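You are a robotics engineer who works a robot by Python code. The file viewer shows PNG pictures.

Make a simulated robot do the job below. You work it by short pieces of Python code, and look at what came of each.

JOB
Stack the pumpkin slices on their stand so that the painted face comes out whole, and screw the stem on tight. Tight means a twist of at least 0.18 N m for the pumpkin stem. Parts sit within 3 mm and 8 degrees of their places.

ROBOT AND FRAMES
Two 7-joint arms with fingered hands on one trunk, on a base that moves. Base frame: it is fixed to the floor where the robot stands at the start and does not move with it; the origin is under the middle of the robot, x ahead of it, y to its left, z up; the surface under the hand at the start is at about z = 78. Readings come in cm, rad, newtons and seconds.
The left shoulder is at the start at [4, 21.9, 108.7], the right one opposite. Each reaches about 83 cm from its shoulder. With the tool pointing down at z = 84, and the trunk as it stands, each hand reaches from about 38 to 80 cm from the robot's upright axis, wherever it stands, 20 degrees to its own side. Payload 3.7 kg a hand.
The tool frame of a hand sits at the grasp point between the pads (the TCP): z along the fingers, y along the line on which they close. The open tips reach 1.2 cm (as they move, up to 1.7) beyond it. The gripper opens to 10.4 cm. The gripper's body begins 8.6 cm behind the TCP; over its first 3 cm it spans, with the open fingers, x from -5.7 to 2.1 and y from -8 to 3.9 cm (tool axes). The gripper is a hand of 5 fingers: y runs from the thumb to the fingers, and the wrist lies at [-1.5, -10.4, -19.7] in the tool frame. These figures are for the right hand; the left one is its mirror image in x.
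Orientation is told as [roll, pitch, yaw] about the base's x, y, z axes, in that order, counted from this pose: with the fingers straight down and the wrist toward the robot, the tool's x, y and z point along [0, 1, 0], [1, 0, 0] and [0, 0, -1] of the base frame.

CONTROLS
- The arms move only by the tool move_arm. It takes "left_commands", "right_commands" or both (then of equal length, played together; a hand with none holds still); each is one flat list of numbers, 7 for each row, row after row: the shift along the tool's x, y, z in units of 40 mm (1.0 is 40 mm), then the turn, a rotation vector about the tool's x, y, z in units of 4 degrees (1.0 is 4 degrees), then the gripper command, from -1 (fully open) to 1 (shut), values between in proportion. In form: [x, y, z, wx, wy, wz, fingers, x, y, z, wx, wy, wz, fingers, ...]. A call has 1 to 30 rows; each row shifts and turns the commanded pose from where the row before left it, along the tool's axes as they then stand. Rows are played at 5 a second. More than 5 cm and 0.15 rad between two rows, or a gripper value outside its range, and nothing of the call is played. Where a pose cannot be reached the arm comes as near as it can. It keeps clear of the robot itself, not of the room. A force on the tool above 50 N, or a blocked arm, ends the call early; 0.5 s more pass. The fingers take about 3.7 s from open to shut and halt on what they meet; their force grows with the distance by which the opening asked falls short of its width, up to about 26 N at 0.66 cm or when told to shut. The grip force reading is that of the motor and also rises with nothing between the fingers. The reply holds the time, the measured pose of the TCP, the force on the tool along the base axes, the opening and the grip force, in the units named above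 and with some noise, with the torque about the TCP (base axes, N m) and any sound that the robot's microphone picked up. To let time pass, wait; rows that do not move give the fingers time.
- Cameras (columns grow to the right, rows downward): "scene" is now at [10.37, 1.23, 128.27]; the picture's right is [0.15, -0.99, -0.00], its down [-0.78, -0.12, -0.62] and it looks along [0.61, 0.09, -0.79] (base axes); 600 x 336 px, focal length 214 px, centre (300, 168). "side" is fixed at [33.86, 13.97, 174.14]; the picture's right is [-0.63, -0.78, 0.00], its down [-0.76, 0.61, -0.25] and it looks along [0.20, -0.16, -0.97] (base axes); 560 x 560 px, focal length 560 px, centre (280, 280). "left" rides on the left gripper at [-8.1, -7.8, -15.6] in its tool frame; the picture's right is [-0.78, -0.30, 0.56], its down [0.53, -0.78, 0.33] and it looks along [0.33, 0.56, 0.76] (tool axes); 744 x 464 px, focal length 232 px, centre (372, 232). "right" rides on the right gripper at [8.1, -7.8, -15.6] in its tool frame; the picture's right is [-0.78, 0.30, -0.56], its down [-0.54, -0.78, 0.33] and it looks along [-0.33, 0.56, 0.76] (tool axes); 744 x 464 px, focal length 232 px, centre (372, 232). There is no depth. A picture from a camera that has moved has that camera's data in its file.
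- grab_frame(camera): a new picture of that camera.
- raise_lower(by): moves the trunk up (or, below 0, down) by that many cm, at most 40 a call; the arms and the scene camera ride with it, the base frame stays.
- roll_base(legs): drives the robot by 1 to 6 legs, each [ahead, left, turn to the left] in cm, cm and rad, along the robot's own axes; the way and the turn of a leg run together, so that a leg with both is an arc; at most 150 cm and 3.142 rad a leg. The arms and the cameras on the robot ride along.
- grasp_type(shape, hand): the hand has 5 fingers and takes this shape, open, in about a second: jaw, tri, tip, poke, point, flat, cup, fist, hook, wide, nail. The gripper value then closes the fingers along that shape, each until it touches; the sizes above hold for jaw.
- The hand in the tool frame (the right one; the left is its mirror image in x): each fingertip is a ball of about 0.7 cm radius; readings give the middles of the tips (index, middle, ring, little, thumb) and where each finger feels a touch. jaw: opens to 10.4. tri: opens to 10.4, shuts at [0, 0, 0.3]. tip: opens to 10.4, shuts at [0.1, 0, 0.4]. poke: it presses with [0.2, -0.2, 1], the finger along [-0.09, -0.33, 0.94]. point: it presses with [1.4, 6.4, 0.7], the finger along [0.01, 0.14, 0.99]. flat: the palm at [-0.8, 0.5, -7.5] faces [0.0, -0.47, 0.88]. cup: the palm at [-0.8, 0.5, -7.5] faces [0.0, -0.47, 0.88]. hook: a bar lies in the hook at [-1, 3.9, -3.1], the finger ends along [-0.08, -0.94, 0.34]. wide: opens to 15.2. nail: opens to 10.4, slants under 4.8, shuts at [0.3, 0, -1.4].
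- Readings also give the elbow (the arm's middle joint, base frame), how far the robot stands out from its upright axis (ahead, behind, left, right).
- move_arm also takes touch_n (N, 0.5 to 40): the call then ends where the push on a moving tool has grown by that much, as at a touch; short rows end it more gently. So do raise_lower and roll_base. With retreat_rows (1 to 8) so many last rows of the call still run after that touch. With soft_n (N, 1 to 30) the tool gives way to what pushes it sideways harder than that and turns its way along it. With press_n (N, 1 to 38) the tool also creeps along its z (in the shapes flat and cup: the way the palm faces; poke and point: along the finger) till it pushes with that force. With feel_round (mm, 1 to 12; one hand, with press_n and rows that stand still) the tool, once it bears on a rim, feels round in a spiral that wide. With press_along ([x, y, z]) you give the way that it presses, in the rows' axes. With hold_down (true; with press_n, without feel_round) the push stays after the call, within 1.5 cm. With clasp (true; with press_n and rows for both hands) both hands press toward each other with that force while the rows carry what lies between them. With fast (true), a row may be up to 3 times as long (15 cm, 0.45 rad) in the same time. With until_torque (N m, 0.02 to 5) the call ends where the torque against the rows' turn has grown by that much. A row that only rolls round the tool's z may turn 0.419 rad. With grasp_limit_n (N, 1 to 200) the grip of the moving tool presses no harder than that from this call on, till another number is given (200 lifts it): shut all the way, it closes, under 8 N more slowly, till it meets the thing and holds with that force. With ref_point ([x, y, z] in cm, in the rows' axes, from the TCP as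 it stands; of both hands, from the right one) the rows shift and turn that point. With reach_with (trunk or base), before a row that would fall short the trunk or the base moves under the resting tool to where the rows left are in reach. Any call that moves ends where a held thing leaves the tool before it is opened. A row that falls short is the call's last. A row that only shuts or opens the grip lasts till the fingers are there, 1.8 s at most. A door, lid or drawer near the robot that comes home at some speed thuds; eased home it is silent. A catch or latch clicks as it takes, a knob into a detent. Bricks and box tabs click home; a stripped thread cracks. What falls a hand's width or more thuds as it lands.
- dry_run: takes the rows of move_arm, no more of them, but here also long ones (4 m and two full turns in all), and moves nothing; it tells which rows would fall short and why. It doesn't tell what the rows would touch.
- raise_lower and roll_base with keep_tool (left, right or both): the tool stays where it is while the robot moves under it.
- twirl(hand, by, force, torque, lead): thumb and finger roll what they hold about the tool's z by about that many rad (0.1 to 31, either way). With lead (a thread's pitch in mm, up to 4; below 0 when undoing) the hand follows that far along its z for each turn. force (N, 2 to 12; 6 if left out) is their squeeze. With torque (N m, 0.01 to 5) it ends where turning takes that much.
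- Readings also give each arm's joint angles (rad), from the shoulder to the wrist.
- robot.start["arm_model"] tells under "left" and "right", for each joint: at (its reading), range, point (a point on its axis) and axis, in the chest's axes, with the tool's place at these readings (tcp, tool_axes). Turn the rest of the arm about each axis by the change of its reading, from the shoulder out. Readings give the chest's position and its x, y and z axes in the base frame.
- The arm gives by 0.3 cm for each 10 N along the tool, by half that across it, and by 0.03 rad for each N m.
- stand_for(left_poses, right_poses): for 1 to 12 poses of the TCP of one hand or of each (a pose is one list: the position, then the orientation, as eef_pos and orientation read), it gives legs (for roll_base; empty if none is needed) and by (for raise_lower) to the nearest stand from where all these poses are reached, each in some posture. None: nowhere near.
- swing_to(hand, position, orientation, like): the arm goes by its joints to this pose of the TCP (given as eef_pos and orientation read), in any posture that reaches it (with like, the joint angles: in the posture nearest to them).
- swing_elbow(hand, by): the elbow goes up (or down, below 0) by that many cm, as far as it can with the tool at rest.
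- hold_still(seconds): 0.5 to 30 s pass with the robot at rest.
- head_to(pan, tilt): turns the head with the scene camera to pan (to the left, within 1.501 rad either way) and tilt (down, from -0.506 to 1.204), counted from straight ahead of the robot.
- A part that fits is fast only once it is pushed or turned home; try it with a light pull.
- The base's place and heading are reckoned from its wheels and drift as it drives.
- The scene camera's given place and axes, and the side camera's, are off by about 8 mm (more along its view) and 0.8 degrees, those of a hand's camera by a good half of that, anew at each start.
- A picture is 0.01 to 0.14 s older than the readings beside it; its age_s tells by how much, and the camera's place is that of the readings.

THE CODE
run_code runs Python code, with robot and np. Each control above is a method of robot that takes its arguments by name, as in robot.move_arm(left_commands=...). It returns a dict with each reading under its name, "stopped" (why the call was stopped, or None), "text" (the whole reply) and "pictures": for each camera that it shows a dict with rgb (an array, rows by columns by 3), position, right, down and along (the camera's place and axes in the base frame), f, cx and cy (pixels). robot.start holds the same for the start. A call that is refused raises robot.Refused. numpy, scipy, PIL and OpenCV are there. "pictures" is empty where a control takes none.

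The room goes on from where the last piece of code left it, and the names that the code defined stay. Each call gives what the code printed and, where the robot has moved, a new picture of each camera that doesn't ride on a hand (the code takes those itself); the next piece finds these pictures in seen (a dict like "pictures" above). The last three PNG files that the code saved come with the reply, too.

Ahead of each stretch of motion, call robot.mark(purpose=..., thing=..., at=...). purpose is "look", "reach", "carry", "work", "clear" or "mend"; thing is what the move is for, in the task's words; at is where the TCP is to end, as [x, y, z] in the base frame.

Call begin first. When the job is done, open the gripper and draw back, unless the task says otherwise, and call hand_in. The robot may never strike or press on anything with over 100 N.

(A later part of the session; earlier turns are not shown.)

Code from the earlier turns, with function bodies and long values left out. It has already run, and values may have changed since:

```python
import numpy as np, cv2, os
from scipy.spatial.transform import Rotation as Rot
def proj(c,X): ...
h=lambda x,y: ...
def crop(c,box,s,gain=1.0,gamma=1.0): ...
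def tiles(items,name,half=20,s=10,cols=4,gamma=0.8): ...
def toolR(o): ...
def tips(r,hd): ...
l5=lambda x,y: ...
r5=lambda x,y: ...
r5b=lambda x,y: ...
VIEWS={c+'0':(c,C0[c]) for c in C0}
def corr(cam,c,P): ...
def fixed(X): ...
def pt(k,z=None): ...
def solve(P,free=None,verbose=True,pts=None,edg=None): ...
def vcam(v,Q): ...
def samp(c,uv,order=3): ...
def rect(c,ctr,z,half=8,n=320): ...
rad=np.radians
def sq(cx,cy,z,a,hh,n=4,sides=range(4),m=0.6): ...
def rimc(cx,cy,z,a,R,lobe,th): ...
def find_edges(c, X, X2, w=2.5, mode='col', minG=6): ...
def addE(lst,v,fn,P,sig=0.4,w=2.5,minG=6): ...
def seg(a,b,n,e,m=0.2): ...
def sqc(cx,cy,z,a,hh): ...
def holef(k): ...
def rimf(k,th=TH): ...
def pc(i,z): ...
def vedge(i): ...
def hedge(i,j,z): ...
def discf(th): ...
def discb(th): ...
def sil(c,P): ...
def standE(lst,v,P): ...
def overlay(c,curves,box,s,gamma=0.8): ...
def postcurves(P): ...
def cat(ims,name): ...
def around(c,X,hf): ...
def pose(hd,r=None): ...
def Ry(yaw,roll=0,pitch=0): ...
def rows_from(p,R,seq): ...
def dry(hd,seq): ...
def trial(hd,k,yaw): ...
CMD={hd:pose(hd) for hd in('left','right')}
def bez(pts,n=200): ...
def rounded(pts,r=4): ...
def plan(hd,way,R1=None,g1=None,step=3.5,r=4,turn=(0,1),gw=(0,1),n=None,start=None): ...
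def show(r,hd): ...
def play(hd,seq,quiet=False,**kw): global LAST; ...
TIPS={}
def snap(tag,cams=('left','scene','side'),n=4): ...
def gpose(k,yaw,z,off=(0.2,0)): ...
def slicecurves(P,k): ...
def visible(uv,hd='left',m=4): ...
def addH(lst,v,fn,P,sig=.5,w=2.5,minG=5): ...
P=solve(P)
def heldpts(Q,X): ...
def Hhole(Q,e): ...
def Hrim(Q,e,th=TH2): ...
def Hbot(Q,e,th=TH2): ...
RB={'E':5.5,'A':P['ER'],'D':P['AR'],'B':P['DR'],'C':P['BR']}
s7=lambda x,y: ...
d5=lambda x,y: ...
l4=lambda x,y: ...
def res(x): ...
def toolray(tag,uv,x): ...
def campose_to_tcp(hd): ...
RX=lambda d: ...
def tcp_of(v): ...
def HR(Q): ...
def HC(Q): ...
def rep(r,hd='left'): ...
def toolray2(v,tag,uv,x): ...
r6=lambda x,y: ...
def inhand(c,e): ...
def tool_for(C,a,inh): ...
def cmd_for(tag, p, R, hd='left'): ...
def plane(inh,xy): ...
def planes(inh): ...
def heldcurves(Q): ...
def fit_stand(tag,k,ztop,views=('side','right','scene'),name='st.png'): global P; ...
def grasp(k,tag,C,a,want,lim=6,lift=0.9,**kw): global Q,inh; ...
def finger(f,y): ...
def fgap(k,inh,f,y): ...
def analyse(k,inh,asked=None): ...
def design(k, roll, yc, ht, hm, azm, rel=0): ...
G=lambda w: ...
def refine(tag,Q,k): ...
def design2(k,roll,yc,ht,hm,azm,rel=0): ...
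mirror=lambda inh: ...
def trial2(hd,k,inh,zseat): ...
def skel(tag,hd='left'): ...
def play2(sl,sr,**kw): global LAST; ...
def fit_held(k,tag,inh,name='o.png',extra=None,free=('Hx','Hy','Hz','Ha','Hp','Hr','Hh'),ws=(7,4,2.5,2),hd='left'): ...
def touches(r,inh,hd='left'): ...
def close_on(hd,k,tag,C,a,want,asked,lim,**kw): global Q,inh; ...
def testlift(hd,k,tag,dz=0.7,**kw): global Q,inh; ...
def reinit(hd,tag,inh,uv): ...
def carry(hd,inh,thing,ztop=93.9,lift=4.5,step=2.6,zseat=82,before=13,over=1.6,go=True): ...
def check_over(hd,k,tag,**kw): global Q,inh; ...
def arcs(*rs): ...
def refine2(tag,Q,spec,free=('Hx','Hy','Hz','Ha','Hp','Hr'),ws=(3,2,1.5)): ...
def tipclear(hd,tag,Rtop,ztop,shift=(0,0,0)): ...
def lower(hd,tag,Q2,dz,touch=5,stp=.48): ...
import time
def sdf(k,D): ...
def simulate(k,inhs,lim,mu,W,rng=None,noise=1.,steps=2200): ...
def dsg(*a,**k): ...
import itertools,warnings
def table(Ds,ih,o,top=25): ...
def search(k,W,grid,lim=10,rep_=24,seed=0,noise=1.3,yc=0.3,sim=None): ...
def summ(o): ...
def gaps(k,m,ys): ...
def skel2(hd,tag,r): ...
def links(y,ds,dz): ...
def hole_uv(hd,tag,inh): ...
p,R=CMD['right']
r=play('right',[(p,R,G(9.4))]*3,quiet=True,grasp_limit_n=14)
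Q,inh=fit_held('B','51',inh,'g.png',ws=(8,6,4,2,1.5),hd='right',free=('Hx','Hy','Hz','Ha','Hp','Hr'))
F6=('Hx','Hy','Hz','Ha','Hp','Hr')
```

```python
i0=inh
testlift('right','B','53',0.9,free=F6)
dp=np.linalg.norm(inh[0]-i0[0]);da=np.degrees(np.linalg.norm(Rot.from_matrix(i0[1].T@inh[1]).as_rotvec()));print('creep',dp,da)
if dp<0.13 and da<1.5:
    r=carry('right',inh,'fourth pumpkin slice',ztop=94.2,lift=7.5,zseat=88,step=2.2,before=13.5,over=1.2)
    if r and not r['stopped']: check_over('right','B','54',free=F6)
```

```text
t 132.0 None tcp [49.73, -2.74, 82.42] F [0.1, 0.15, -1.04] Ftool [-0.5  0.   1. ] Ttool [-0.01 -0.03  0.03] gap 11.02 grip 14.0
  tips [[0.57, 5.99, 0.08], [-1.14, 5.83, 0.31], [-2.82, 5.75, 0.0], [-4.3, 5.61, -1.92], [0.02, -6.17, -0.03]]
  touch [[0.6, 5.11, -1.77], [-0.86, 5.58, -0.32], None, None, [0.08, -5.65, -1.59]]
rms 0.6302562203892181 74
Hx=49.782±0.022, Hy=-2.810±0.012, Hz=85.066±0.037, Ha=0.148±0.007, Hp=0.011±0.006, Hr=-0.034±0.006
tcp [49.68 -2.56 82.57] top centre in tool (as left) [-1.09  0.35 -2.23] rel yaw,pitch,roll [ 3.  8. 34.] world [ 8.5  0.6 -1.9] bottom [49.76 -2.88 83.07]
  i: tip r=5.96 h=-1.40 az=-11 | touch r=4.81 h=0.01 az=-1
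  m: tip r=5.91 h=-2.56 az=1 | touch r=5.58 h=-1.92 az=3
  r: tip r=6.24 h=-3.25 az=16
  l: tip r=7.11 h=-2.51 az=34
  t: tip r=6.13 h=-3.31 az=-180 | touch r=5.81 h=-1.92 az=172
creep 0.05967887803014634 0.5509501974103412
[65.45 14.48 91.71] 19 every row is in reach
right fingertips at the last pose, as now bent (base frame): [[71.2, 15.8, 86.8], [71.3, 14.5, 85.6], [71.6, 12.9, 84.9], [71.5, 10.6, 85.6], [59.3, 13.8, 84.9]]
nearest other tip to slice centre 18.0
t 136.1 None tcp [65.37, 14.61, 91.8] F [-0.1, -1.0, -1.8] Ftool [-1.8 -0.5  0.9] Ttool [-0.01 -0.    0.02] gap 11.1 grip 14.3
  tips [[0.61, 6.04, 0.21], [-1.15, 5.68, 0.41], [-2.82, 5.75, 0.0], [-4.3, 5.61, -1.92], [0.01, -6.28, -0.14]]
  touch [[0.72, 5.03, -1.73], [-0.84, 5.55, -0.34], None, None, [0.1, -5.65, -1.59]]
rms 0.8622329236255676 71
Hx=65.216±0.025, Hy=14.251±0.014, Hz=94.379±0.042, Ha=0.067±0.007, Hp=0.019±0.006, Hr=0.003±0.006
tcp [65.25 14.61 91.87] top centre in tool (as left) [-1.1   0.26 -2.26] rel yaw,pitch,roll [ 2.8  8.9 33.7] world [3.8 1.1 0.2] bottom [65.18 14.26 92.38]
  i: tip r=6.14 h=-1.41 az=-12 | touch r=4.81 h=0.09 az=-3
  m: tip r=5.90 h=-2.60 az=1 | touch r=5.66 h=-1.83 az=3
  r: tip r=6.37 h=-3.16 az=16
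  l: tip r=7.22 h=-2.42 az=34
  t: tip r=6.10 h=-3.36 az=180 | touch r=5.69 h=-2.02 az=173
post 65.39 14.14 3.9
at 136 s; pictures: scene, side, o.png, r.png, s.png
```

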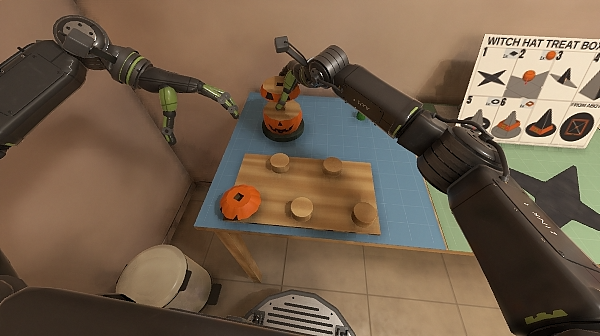

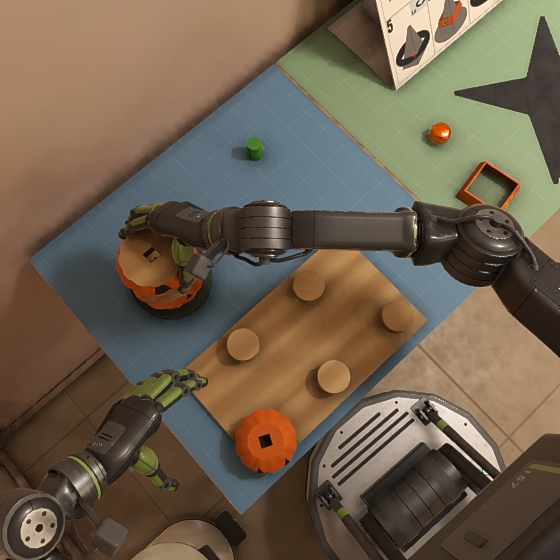

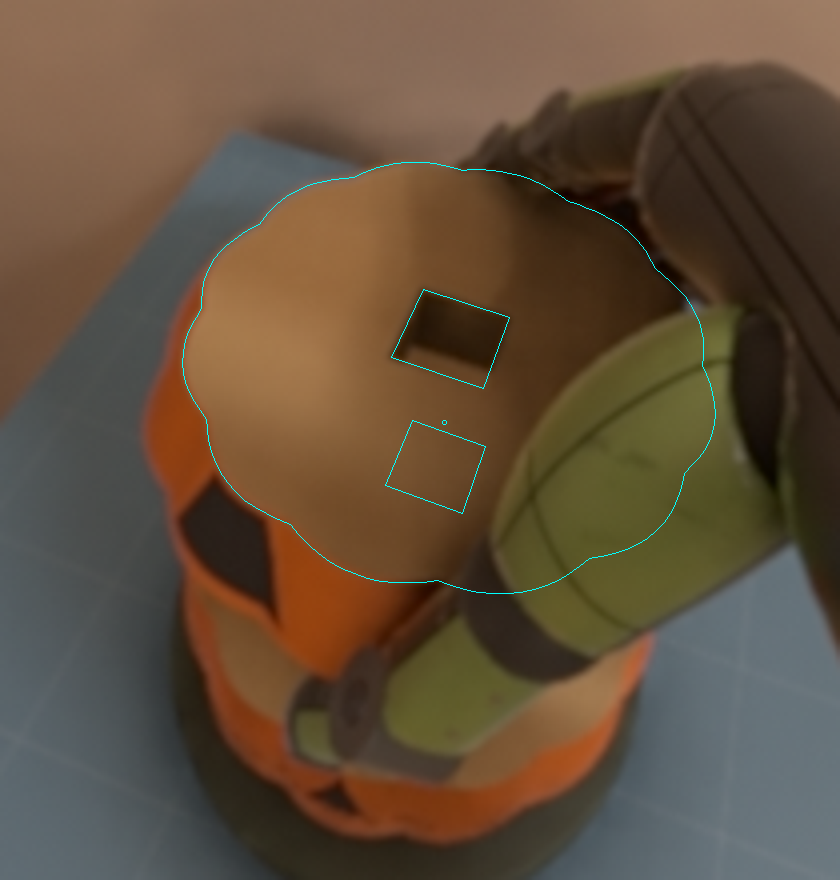

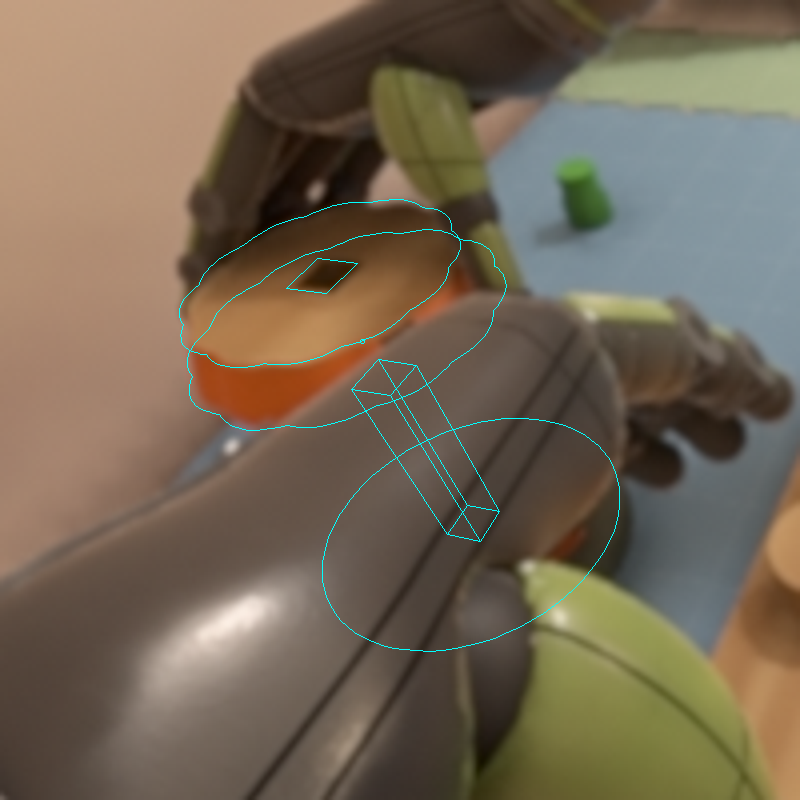

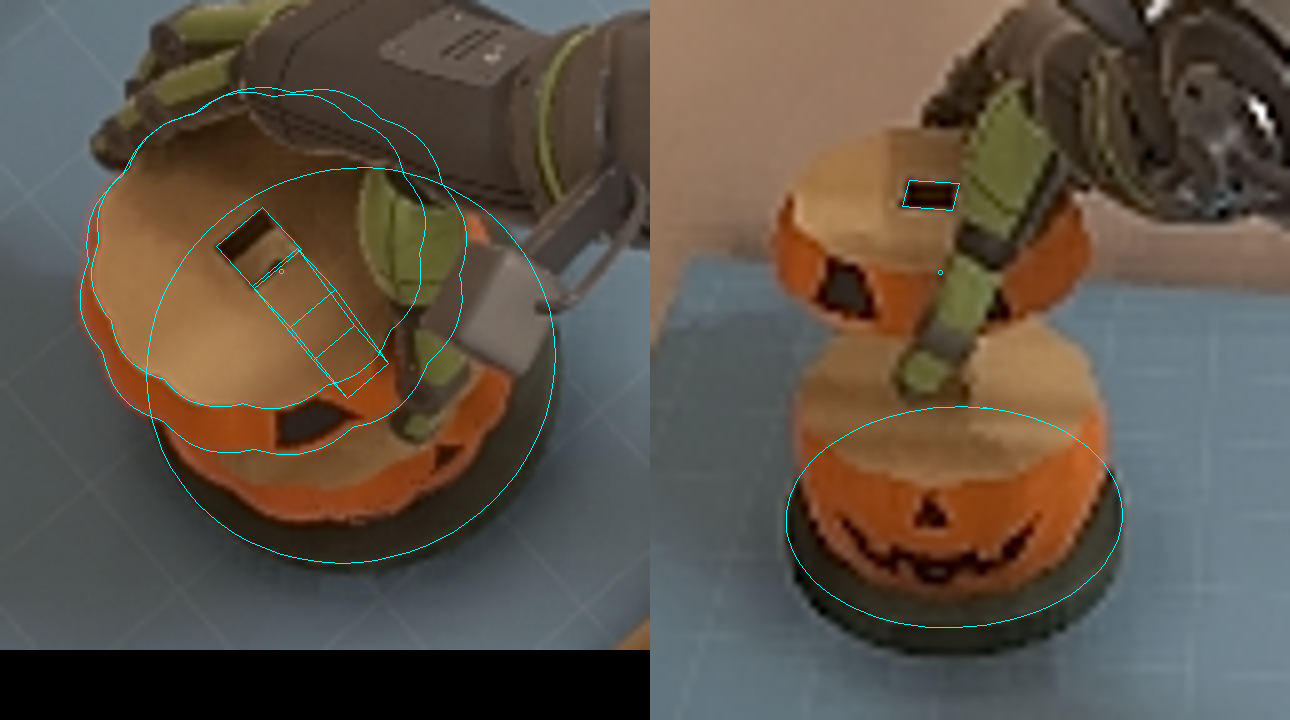

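```python
P['Sx'],P['Sy'],P['Sa']=65.44,14.11,rad(4.1)
Qa=refine2('54',Q,{'right':(1,[(15,175)],[(105,170)]),'side':(1,[(25,200)],[(80,185)]),'scene':(1,[(15,165)],[(105,165),(205,245)])})
b=heldpts(Qa,np.array([0,0,-1.5]));sh=np.array([P['Sx']-b[0],P['Sy']-b[1],0])
free=tipclear('right','54',5.8,85.8,sh)
if np.linalg.norm(sh)<.5 and 4<free<5.2:
    r=lower('right','54',Qa,-(free-0.05),touch=5,stp=.42)
    snap('55',('right','side','scene'),3);tipclear('right','55',5.8,85.8)
    overlay(vcam('right55',P),postcurves(P)[-1:],(270,170,480,390),4).save('o.png')
    cat([overlay(vcam('side55',P),postcurves(P)[-2:],(100,205,230,335),5),overlay(vcam('scene55',P),postcurves(P)[-2:],(245,60,325,150),8)],'s.png')
```

```text
rms 0.6984058983439909 311
Hx=65.225±0.011, Hy=14.272±0.007, Hz=94.351±0.019, Ha=0.063±0.005, Hp=0.017±0.003, Hr=0.003±0.004
angles [3.6 1.  0.2] at -1.5 [65.2  14.28 92.85]
i r 6.13 z 92.86 free 6.56
m r 5.87 z 91.67 free 5.28
r r 6.33 z 91.09 free 5.02
l r 7.20 z 91.83 free 99.00
t r 6.15 z 91.14 free 4.73
shift [ 0.24 -0.17  0.  ] down -4.68
t 139.1 None tcp [65.55, 14.28, 87.44] F [0.21, -0.66, 2.24] Ftool [ 0.7  0.5 -2.2] Ttool [ 0.21 -0.02  0.11] gap 11.11 grip 13.7
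  tips [[0.61, 6.04, 0.21], [-1.15, 5.68, 0.41], [-2.82, 5.75, 0.0], [-4.3, 5.61, -1.92], [0.11, -6.31, -0.1]]
  touch [[0.69, 4.99, -1.71], [-0.77, 5.51, -0.25], None, None, [0.03, -5.77, -1.16]]
i r 6.15 z 88.49 free 2.21
m r 5.90 z 87.31 free 0.92
r r 6.36 z 86.74 free 0.72
l r 7.19 z 87.49 free 99.00
t r 6.15 z 86.59 free 0.18
at 139 s; pictures: scene, side, o.png, s.png
```

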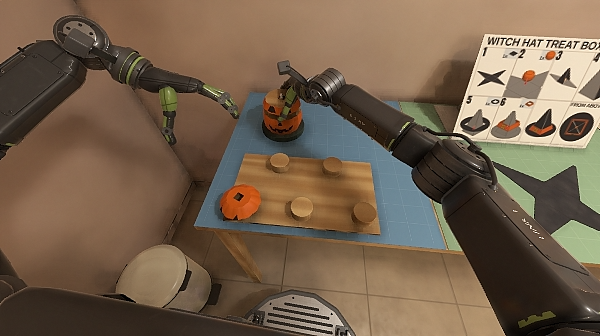

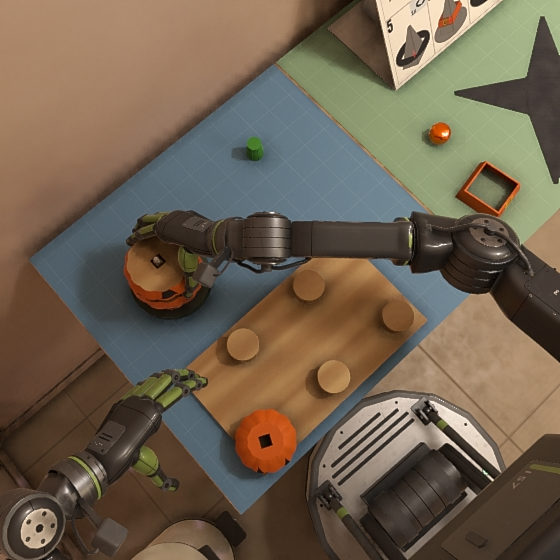

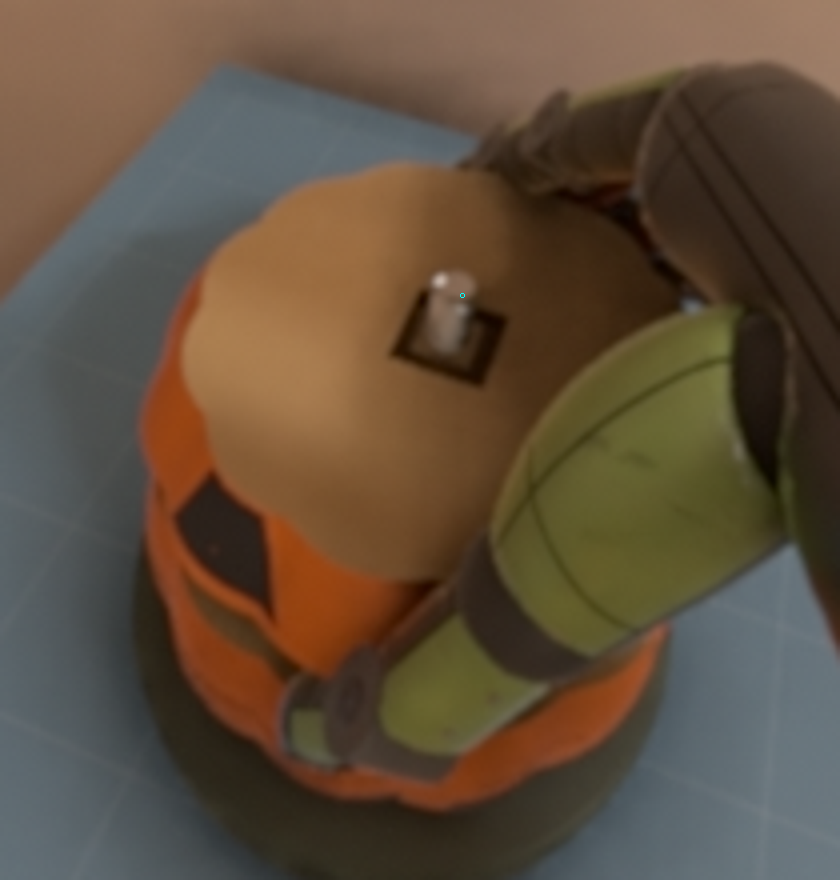

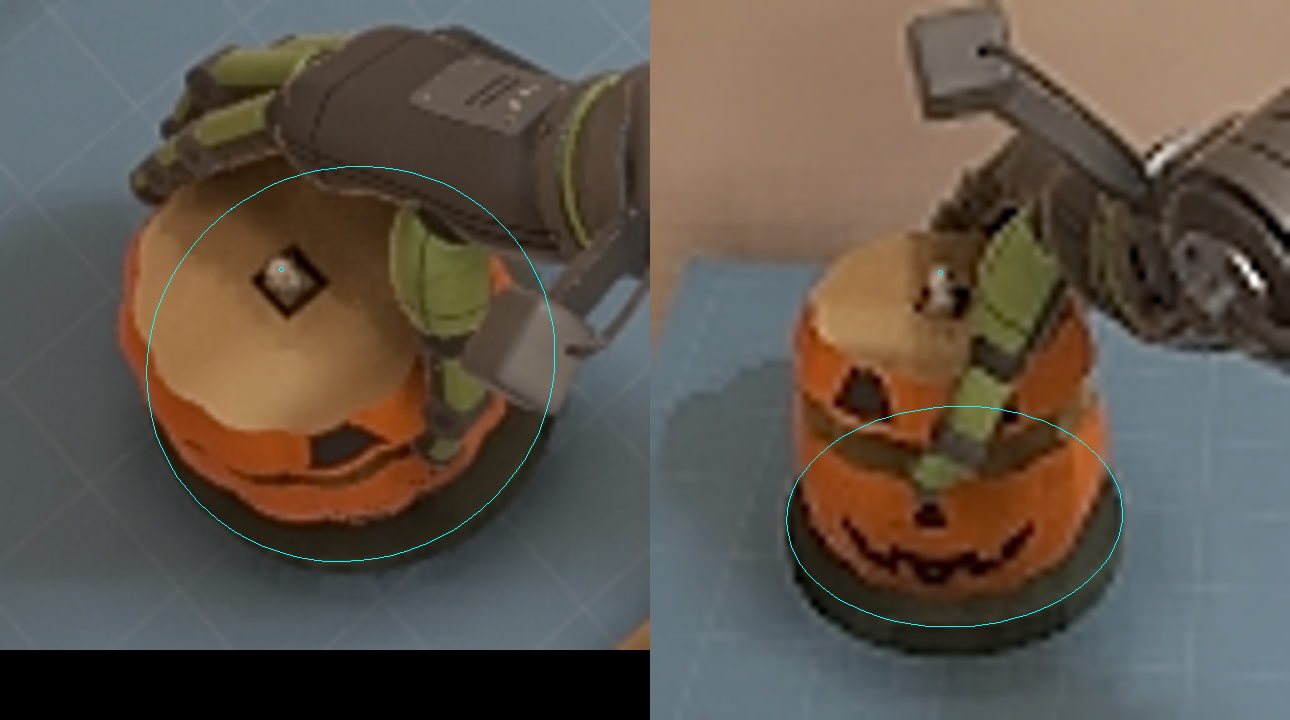

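```python
p,R=CMD['right']
robot.mark(purpose='clear',thing='fourth pumpkin slice',at=list(map(float,p+[0,0,6])))
r=play('right',[(p,R,G(14.2))]*3,quiet=True);rep(r,'right')
snap('56',('right','side','scene'),3);tipclear('right','56',5.8,85.8)
Q=dict(P);Q.update(Hx=P['Sx'],Hy=P['Sy'],Hz=87.8,Ha=P['Sa'],Hp=0,Hr=0,HR=P['BR'],Hh=.9,HRb=RB['B'])
Q=refine2('56',Q,{'right':(0,[(-10,175)],None),'side':(0,[(10,210)],None),'scene':(0,[(15,175)],None)},ws=(4,3,2))
overlay(vcam('right56',P),postcurves(P)[-1:]+heldcurves(Q)[:1],(270,170,480,390),4).save('o.png')
cat([overlay(vcam('side56',P),postcurves(P)[-2:],(100,205,230,335),5),overlay(vcam('scene56',P),postcurves(P)[-1:],(245,60,325,150),8)],'s.png')
```

```text
t 140.7 None tcp [65.59, 14.37, 87.3] F [-0.07, -0.22, 0.41] Ftool [ 0.1 -0.  -0.5] Ttool [-0.03 -0.02  0.  ] gap 14.2 grip 0.1
  tips [[0.59, 7.83, -1.04], [-1.07, 7.78, -0.87], [-2.77, 7.88, -1.19], [-4.37, 7.37, -3.46], [-0.05, -7.87, -1.04]]
  touch None
i r 7.73 z 89.59 free 99.00
m r 7.90 z 88.53 free 99.00
r r 8.45 z 87.89 free 99.00
l r 9.02 z 88.80 free 99.00
t r 7.73 z 86.76 free 99.00
rms 0.8202292754544166 179
Hx=65.527±0.021, Hy=14.131±0.015, Hz=87.777±0.043, Ha=0.093±0.006, Hp=0.013±0.004, Hr=0.019±0.008
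angles [5.3 0.8 1.1] at -1.5 [65.51 14.16 86.28]
at 141 s; pictures: scene, side, o.png, s.png
```

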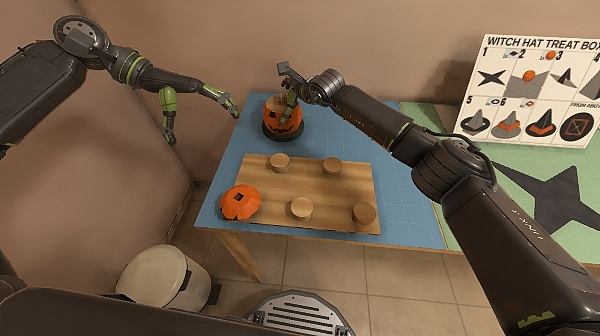

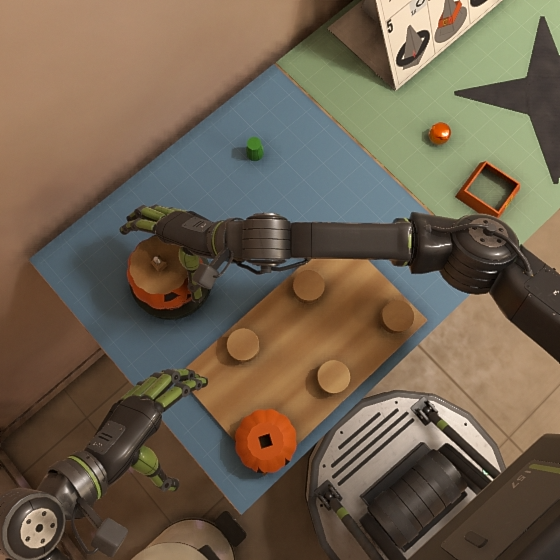

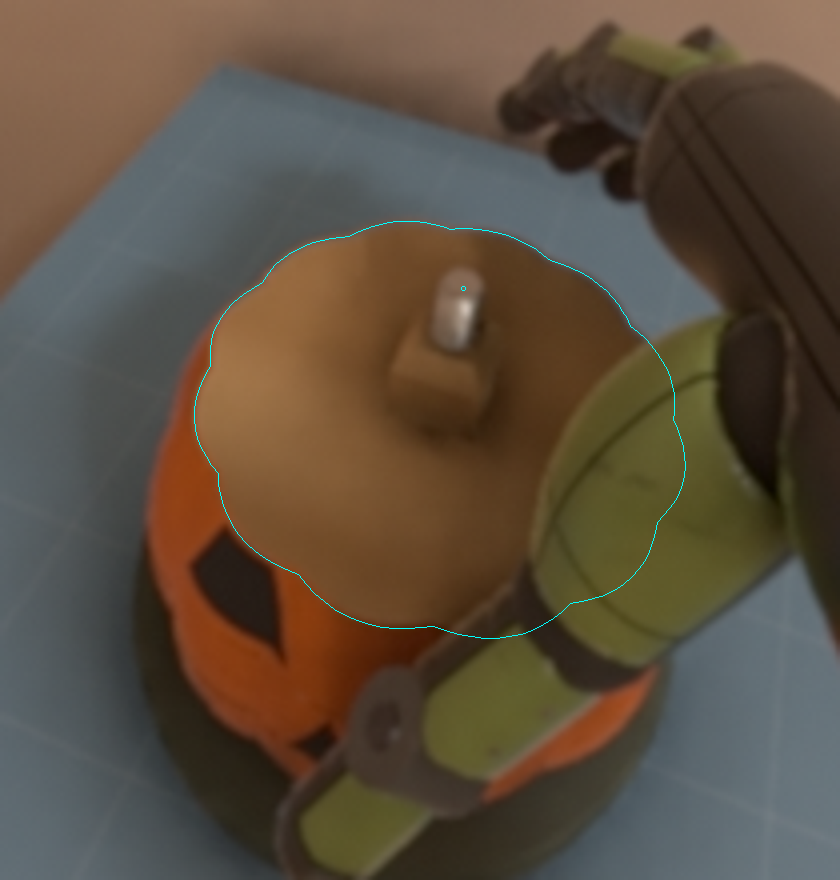

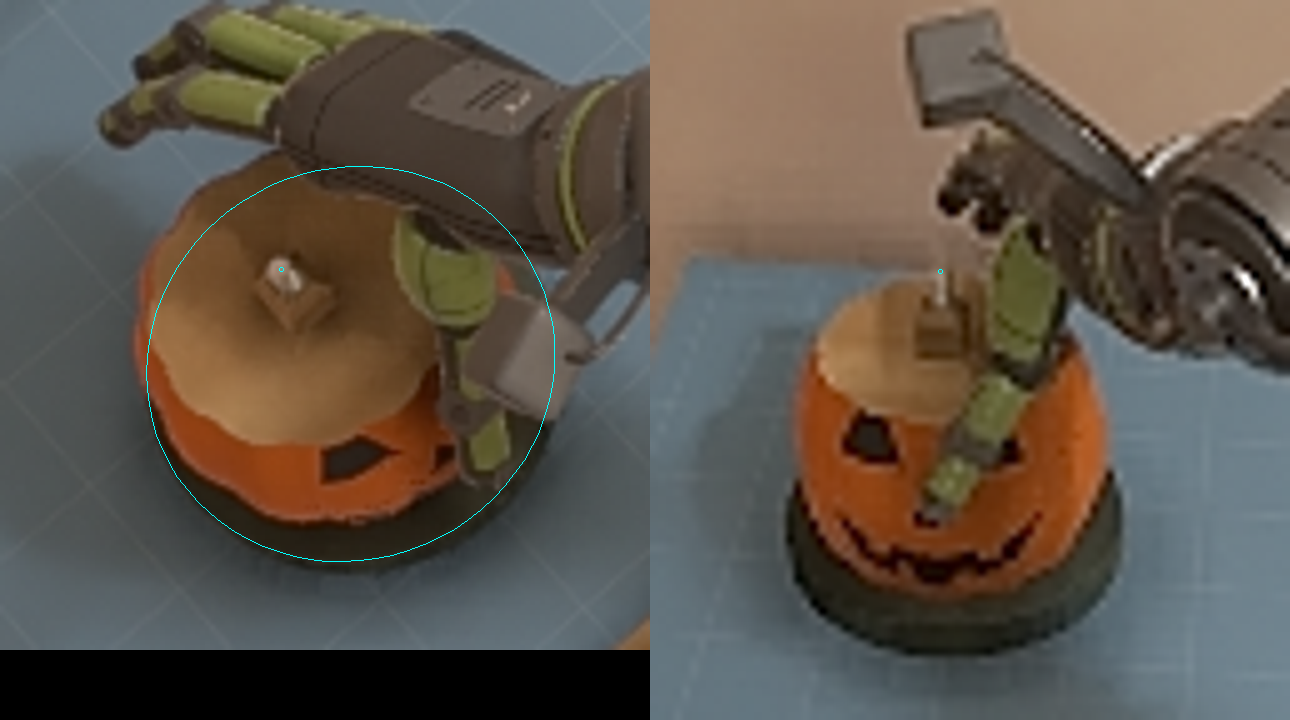

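```python
def search(k,W,grid,lim=10,rep_=24,seed=0,noise=1.3,yc=0.2,sim=None,mus=(.24,.36)):
    Ds=list(itertools.product(*grid));ih=[dsg(k,d[0],yc,d[1],d[2],d[3]) for d in Ds]
    mu=np.tile(np.linspace(*mus,rep_),len(Ds));o=(sim or simulate2)(k,[i for i in ih for _ in range(rep_)],lim,mu,W,np.random.default_rng(seed),steps=1800,noise=noise)
    o={kk:v.reshape(len(Ds),rep_,*v.shape[1:]) for kk,v in o.items()};return Ds,ih,o
t0=time.time()
SC=search('C',0.55,[(-20,-10,-3,5,15,30,45),(-2.5,-2.9,-3.3),(-2.2,-2.45,-2.75),(-13,-8,-3,2)],rep_=24);table(*SC,top=30);print(time.time()-t0)
```

```text
(-10, -2.9, -2.75, -13) good 1.00 held 1.00 de [0.3 0.5] sd [0.2 0.2] dz -0.00 tiph [-3.1 -2.8 -2.1 -0.3 -2.9] fn [ 1  3  3  0  4  0  0  0 10  0]
(-3, -3.3, -2.75, -13) good 1.00 held 1.00 de [0.3 0.6] sd [0.2 0.2] dz -0.01 tiph [-2.9 -2.9 -2.3 -0.8 -3.4] fn [ 1  2  3  0  4  0  0  0 10  0]
(-3, -2.9, -2.75, -13) good 1.00 held 1.00 de [0.2 0.6] sd [0.2 0.2] dz -0.01 tiph [-2.9 -2.8 -2.3 -0.7 -2.9] fn [ 2  2  3  0  3  0  0  0 10  0]
(-3, -2.9, -2.45, -3) good 1.00 held 1.00 de [0.3 0.6] sd [0.2 0.3] dz -0.01 tiph [-2.6 -2.6 -2.1 -0.5 -3. ] fn [ 3  0  3  0  3  0  0  0 10  0]
(-10, -3.3, -2.75, -8) good 1.00 held 1.00 de [0.3 0.3] sd [0.2 0.8] dz -0.01 tiph [-3.1 -2.8 -2.1 -0.3 -3.4] fn [ 1  3  3  0  3  0  0  0 10  0]
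(5, -2.9, -2.45, -13) good 1.00 held 1.00 de [0.2 0.7] sd [0.2 0.2] dz -0.01 tiph [-2.4 -2.5 -2.2 -0.9 -2.9] fn [ 3  0  4  0  3  0  0  0 10  0]
(-3, -3.3, -2.75, -8) good 1.00 held 1.00 de [0.4 0.8] sd [0.4 0.8] dz -0.01 tiph [-2.8 -2.8 -2.3 -0.7 -3.3] fn [ 2  1  3  0  3  0  0  0 10  0]
(-10, -2.9, -2.75, -3) good 1.00 held 1.00 de [ 0.4 -0.1] sd [0.3 1.8] dz -0.02 tiph [-3.  -2.8 -2.  -0.2 -3. ] fn [ 1  3  3  0  3  0  0  0 10  0]
(-10, -2.9, -2.75, -8) good 1.00 held 1.00 de [0.4 0.7] sd [0.3 1.6] dz 0.00 tiph [-3.1 -2.8 -2.1 -0.4 -3. ] fn [ 1  3  3  0  3  0  0  0 10  0]
(5, -3.3, -2.45, -13) good 1.00 held 1.00 de [0.4 1. ] sd [0.4 1. ] dz -0.01 tiph [-2.3 -2.5 -2.2 -0.9 -3.3] fn [ 3  0  4  0  3  0  0  0 10  0]
(-3, -2.5, -2.75, -13) good 1.00 held 1.00 de [0.3 1. ] sd [0.4 1.7] dz 0.01 tiph [-2.9 -2.8 -2.3 -0.6 -2.5] fn [ 2  2  3  0  3  0  0  0 10  0]
(5, -2.5, -2.75, -13) good 1.00 held 1.00 de [0.4 1.1] sd [0.4 1.4] dz -0.01 tiph [-2.6 -2.8 -2.5 -1.2 -2.5] fn [ 3  0  3  0  3  0  0  0 10  0]
(5, -2.5, -2.45, -13) good 1.00 held 1.00 de [0.3 1.5] sd [0.3 2.7] dz 0.00 tiph [-2.4 -2.5 -2.3 -0.9 -2.5] fn [ 3  0  3  0  3  0  0  0 10  0]
(-20, -3.3, -2.45, 2) good 1.00 held 1.00 de [ 0.5 -1. ] sd [0.5 4.7] dz -0.03 tiph [-3.1 -2.5 -1.5  0.5 -3.3] fn [0 4 4 0 2 0 0 0 9 0]
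(5, -2.9, -2.45, -8) good 0.96 held 1.00 de [0.5 0.8] sd [0.6 1.2] dz -0.02 tiph [-2.3 -2.4 -2.2 -0.9 -2.9] fn [ 3  0  3  0  3  0  0  0 10  0]
(5, -2.9, -2.2, -8) good 0.96 held 1.00 de [0.4 1.2] sd [0.3 2.5] dz -0.01 tiph [-2.1 -2.3 -2.  -0.7 -2.9] fn [ 3  0  4  0  3  0  0  0 10  0]
(-3, -2.9, -2.75, -3) good 0.96 held 1.00 de [0.7 1.4] sd [0.9 3.4] dz -0.02 tiph [-2.7 -2.7 -2.2 -0.6 -2.9] fn [ 2  1  3  0  4  0  0  0 10  0]
(-10, -3.3, -2.75, -3) good 0.96 held 1.00 de [ 0.6 -0.1] sd [0.6 3.9] dz -0.03 tiph [-3.  -2.8 -2.1 -0.3 -3.3] fn [ 0  3  3  0  3  0  0  0 10  0]
(5, -2.5, -2.45, -8) good 0.96 held 1.00 de [0.3 1.5] sd [0.5 3. ] dz -0.00 tiph [-2.3 -2.5 -2.2 -0.9 -2.5] fn [ 3  0  4  0  3  0  0  0 10  0]
(15, -2.9, -2.45, -13) good 0.96 held 1.00 de [0.3 1.2] sd [0.3 3.9] dz -0.02 tiph [-2.1 -2.5 -2.6 -1.6 -2.9] fn [ 3  0  3  0  3  0  1  0 10  0]
(-3, -2.5, -2.75, -8) good 0.96 held 1.00 de [0.4 1.9] sd [0.3 6. ] dz 0.01 tiph [-2.8 -2.8 -2.3 -0.7 -2.6] fn [ 2  1  3  0  3  0  0  0 10  0]
(5, -2.9, -2.45, -3) good 0.96 held 1.00 de [0.4 2.3] sd [0.5 7.5] dz -0.03 tiph [-2.2 -2.5 -2.3 -1.  -2.9] fn [ 3  0  4  0  3  0  0  0 10  0]
(-3, -2.5, -2.45, -8) good 0.96 held 0.96 de [0.4 0.4] sd [0.4 1. ] dz -0.01 tiph [-2.6 -2.5 -2.  -0.4 -2.6] fn [ 3  0  4  0  3  0  0  0 10  0]
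(-3, -2.5, -2.45, -13) good 0.96 held 0.96 de [0.3 1. ] sd [0.3 2.3] dz 0.00 tiph [-2.6 -2.5 -2.  -0.4 -2.5] fn [ 3  0  3  0  3  0  0  0 10  0]
(-10, -3.3, -2.75, -13) good 0.96 held 0.96 de [0.3 0.3] sd [0.2 1.1] dz -0.01 tiph [-3.1 -2.8 -2.1 -0.3 -3.4] fn [ 0  3  3  0  3  0  0  0 10  0]
(15, -2.5, -2.75, -13) good 0.96 held 0.96 de [0.2 1.3] sd [0.3 4. ] dz -0.01 tiph [-2.4 -2.8 -2.9 -1.8 -2.5] fn [ 3  0  3  0  3  0  1  0 10  0]
(-10, -2.5, -2.75, -3) good 0.92 held 1.00 de [0.3 1.9] sd [0.4 4.9] dz 0.01 tiph [-3.1 -2.9 -2.2 -0.4 -2.6] fn [ 1  3  3  0  3  0  0  0 10  0]
(5, -3.3, -2.75, -13) good 0.92 held 1.00 de [0.6 2.7] sd [0.8 6.4] dz -0.02 tiph [-2.6 -2.8 -2.6 -1.3 -3.3] fn [ 2  1  3  0  3  0  0  0 10  0]
(-10, -2.5, -2.75, -8) good 0.92 held 0.96 de [0.1 0.8] sd [0.4 2.8] dz 0.01 tiph [-3.  -2.8 -2.  -0.3 -2.5] fn [ 1  2  3  0  3  0  0  0 10  0]
(5, -2.9, -2.75, -13) good 0.92 held 1.00 de [0.7 3.1] sd [1.2 7.3] dz -0.01 tiph [-2.6 -2.8 -2.6 -1.3 -2.9] fn [ 3  1  3  0  3  0  0  0 10  0]
34.26614785194397
at 141 s; pictures: none, as the robot has not moved
```

```python
for t in ['2','3','4','5','6','7','8','9','10','11','12','13','14','15','16','17']:
    if t in TIPS:
        rr=TIPS[t]['r'];print(t,rr['t'],rr['left_eef_pos'],np.degrees(rr['left_orientation']).round(0),'F',rr.get('left_mean force',rr['left_contact_force']),'T',rr['left_torque'],'gap',rr['left_finger_gap'],'grip',rr['left_grasp_force'],'y',[x[1] for x in rr['left_fingertips']],rr.get('left_touch'))
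ims=[crop(VIEWS['left'+t][1],(270,170,480,390),2) for t in ['2','7','9','10']];cat(ims,'a.png')
```

```text
2 8.9 [34.99, -12.12, 82.81] [ -0.  -0. -22.] F [-0.07, 0.38, 1.61] T [-0.13, 0.03, -0.01] gap 10.97 grip 14.6 y [6.41, 5.99, 5.8, 5.43, -6.69] [[-0.66, 5.63, -0.71], [1.1, 5.46, 0.17], [2.79, 5.43, -0.73], None, [-0.19, -6.07, -0.84]]
3 10.3 [36.26, -11.04, 88.56] [ -0.   0. -22.] F [0.3, 0.0, -0.2] T [-0.01, 0.0, -0.03] gap 9.35 grip 0.0 y [5.54, 5.24, 5.46, 5.34, -5.62] None
4 12.8 [33.77, -6.55, 83.05] [-19. -15. -20.] F [0.5, -0.2, -0.1] T [0.01, 0.01, 0.01] gap 14.05 grip 0.1 y [7.68, 7.81, 7.81, 7.28, -7.93] None
5 15.7 [34.09, -7.0, 81.54] [-18. -15. -20.] F [0.41, 0.28, 0.86] T [-0.07, 0.0, 0.03] gap 11.77 grip 5.2 y [6.4, 5.99, 5.52, 5.53, -7.01] [[-0.67, 5.67, -0.91], None, None, None, [0.21, -6.16, -1.63]]
6 16.7 [34.08, -6.97, 81.53] [-18. -15. -20.] F [0.57, 1.15, 2.01] T [-0.05, -0.04, 0.04] gap 11.69 grip 5.7 y [6.55, 6.12, 5.52, 5.53, -6.92] [[-0.66, 5.72, -0.87], None, None, None, [-0.02, -6.11, -1.69]]
7 18.7 [34.34, -7.84, 82.11] [-18. -15. -20.] F [-0.8, 2.7, 2.6] T [-0.04, -0.06, 0.03] gap 11.64 grip 6.4 y [6.28, 5.97, 5.52, 5.53, -6.92] [[-0.59, 5.67, -0.45], [1.09, 5.47, -0.1], [2.51, 5.1, -0.5], None, [-0.04, -6.2, -1.67]]
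8 19.9 [34.31, -7.84, 82.07] [-18. -15. -20.] F [0.06, 1.56, 2.19] T [-0.06, -0.03, -0.02] gap 11.72 grip 5.7 y [6.28, 5.97, 5.52, 5.53, -6.92] [[-0.58, 5.59, -0.4], [1.1, 5.46, -0.11], [2.49, 5.05, -0.52], None, [0.03, -6.17, -1.66]]
9 22.2 [34.29, -7.91, 82.57] [-18. -15. -20.] F [-0.02, 0.07, -1.37] T [-0.06, 0.0, 0.02] gap 11.79 grip 5.7 y [6.2, 5.97, 5.64, 5.53, -6.92] [[-0.63, 5.62, -0.34], [1.11, 5.49, -0.13], [2.57, 5.11, -0.5], None, [0.04, -6.22, -1.61]]
10 25.7 [35.32, -11.69, 84.92] [ -0.  -6. -24.] F [0.1, -1.6, -0.6] T [0.01, 0.01, 0.0] gap 11.71 grip 5.5 y [6.12, 5.97, 5.64, 5.53, -6.84] [[-0.52, 5.65, 0.35], [1.1, 5.65, -0.07], [2.57, 5.24, -0.79], None, [0.14, -6.09, -1.57]]
11 26.9 [35.31, -11.83, 84.14] [ -0.  -6. -24.] F [-0.02, -0.43, -1.22] T [-0.02, -0.01, 0.01] gap 11.71 grip 6.2 y [6.12, 5.97, 5.64, 5.53, -6.84] [[-0.54, 5.57, 0.26], [1.04, 5.66, -0.11], [2.6, 5.19, -0.85], None, [0.18, -6.07, -1.64]]
12 30.2 [35.37, -12.21, 82.8] [ -0.  -6. -24.] F [-0.65, 0.5, 3.03] T [-0.07, -0.06, 0.0] gap 11.71 grip 5.8 y [6.19, 6.14, 5.64, 5.53, -6.84] [[-0.55, 5.59, -0.12], [1.17, 5.59, -0.13], [2.55, 5.2, -0.34], None, [0.07, -6.11, -1.65]]
13 31.5 [35.32, -12.29, 82.48] [ -1.  -4. -24.] F [-0.89, 1.19, 5.23] T [-0.11, -0.13, 0.01] gap 11.75 grip 5.9 y [6.41, 5.95, 5.64, 5.53, -6.84] [[-0.63, 5.64, -0.73], [1.07, 5.53, -0.03], [2.55, 5.2, -0.7], None, [0.1, -6.17, -1.68]]
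14 33.8 [35.17, -11.97, 83.0] [ -9.  -5. -20.] F [0.6, 0.3, 0.3] T [0.0, -0.02, 0.0] gap 13.09 grip 0.0 y [7.24, 7.3, 7.29, 6.66, -7.35] None
15 35.6 [35.53, -12.26, 83.05] [ -9.  -5. -20.] F [-0.29, -0.04, 0.62] T [0.01, 0.0, 0.01] gap 11.74 grip 5.9 y [6.28, 6.26, 5.87, 5.42, -6.6] [[-0.66, 5.8, -0.01], [0.98, 5.76, -0.19], None, None, [-0.08, -6.04, -0.99]]
16 36.8 [35.58, -12.22, 84.01] [ -9.  -5. -20.] F [0.01, 0.04, -1.34] T [0.02, 0.0, -0.02] gap 11.74 grip 5.9 y [6.14, 6.26, 5.87, 5.42, -6.85] [[-0.5, 5.73, 0.13], [1.04, 5.7, -0.05], None, None, [-0.21, -6.14, -0.99]]
17 37.8 [35.58, -12.23, 83.99] [ -9.  -5. -20.] F [0.15, -0.15, -0.83] T [-0.01, -0.02, -0.02] gap 11.74 grip 5.7 y [6.14, 6.26, 5.87, 5.42, -6.85] [[-0.49, 5.73, 0.14], [0.99, 5.7, -0.05], None, None, [-0.04, -6.13, -0.97]]
at 141 s; pictures: a.png
```

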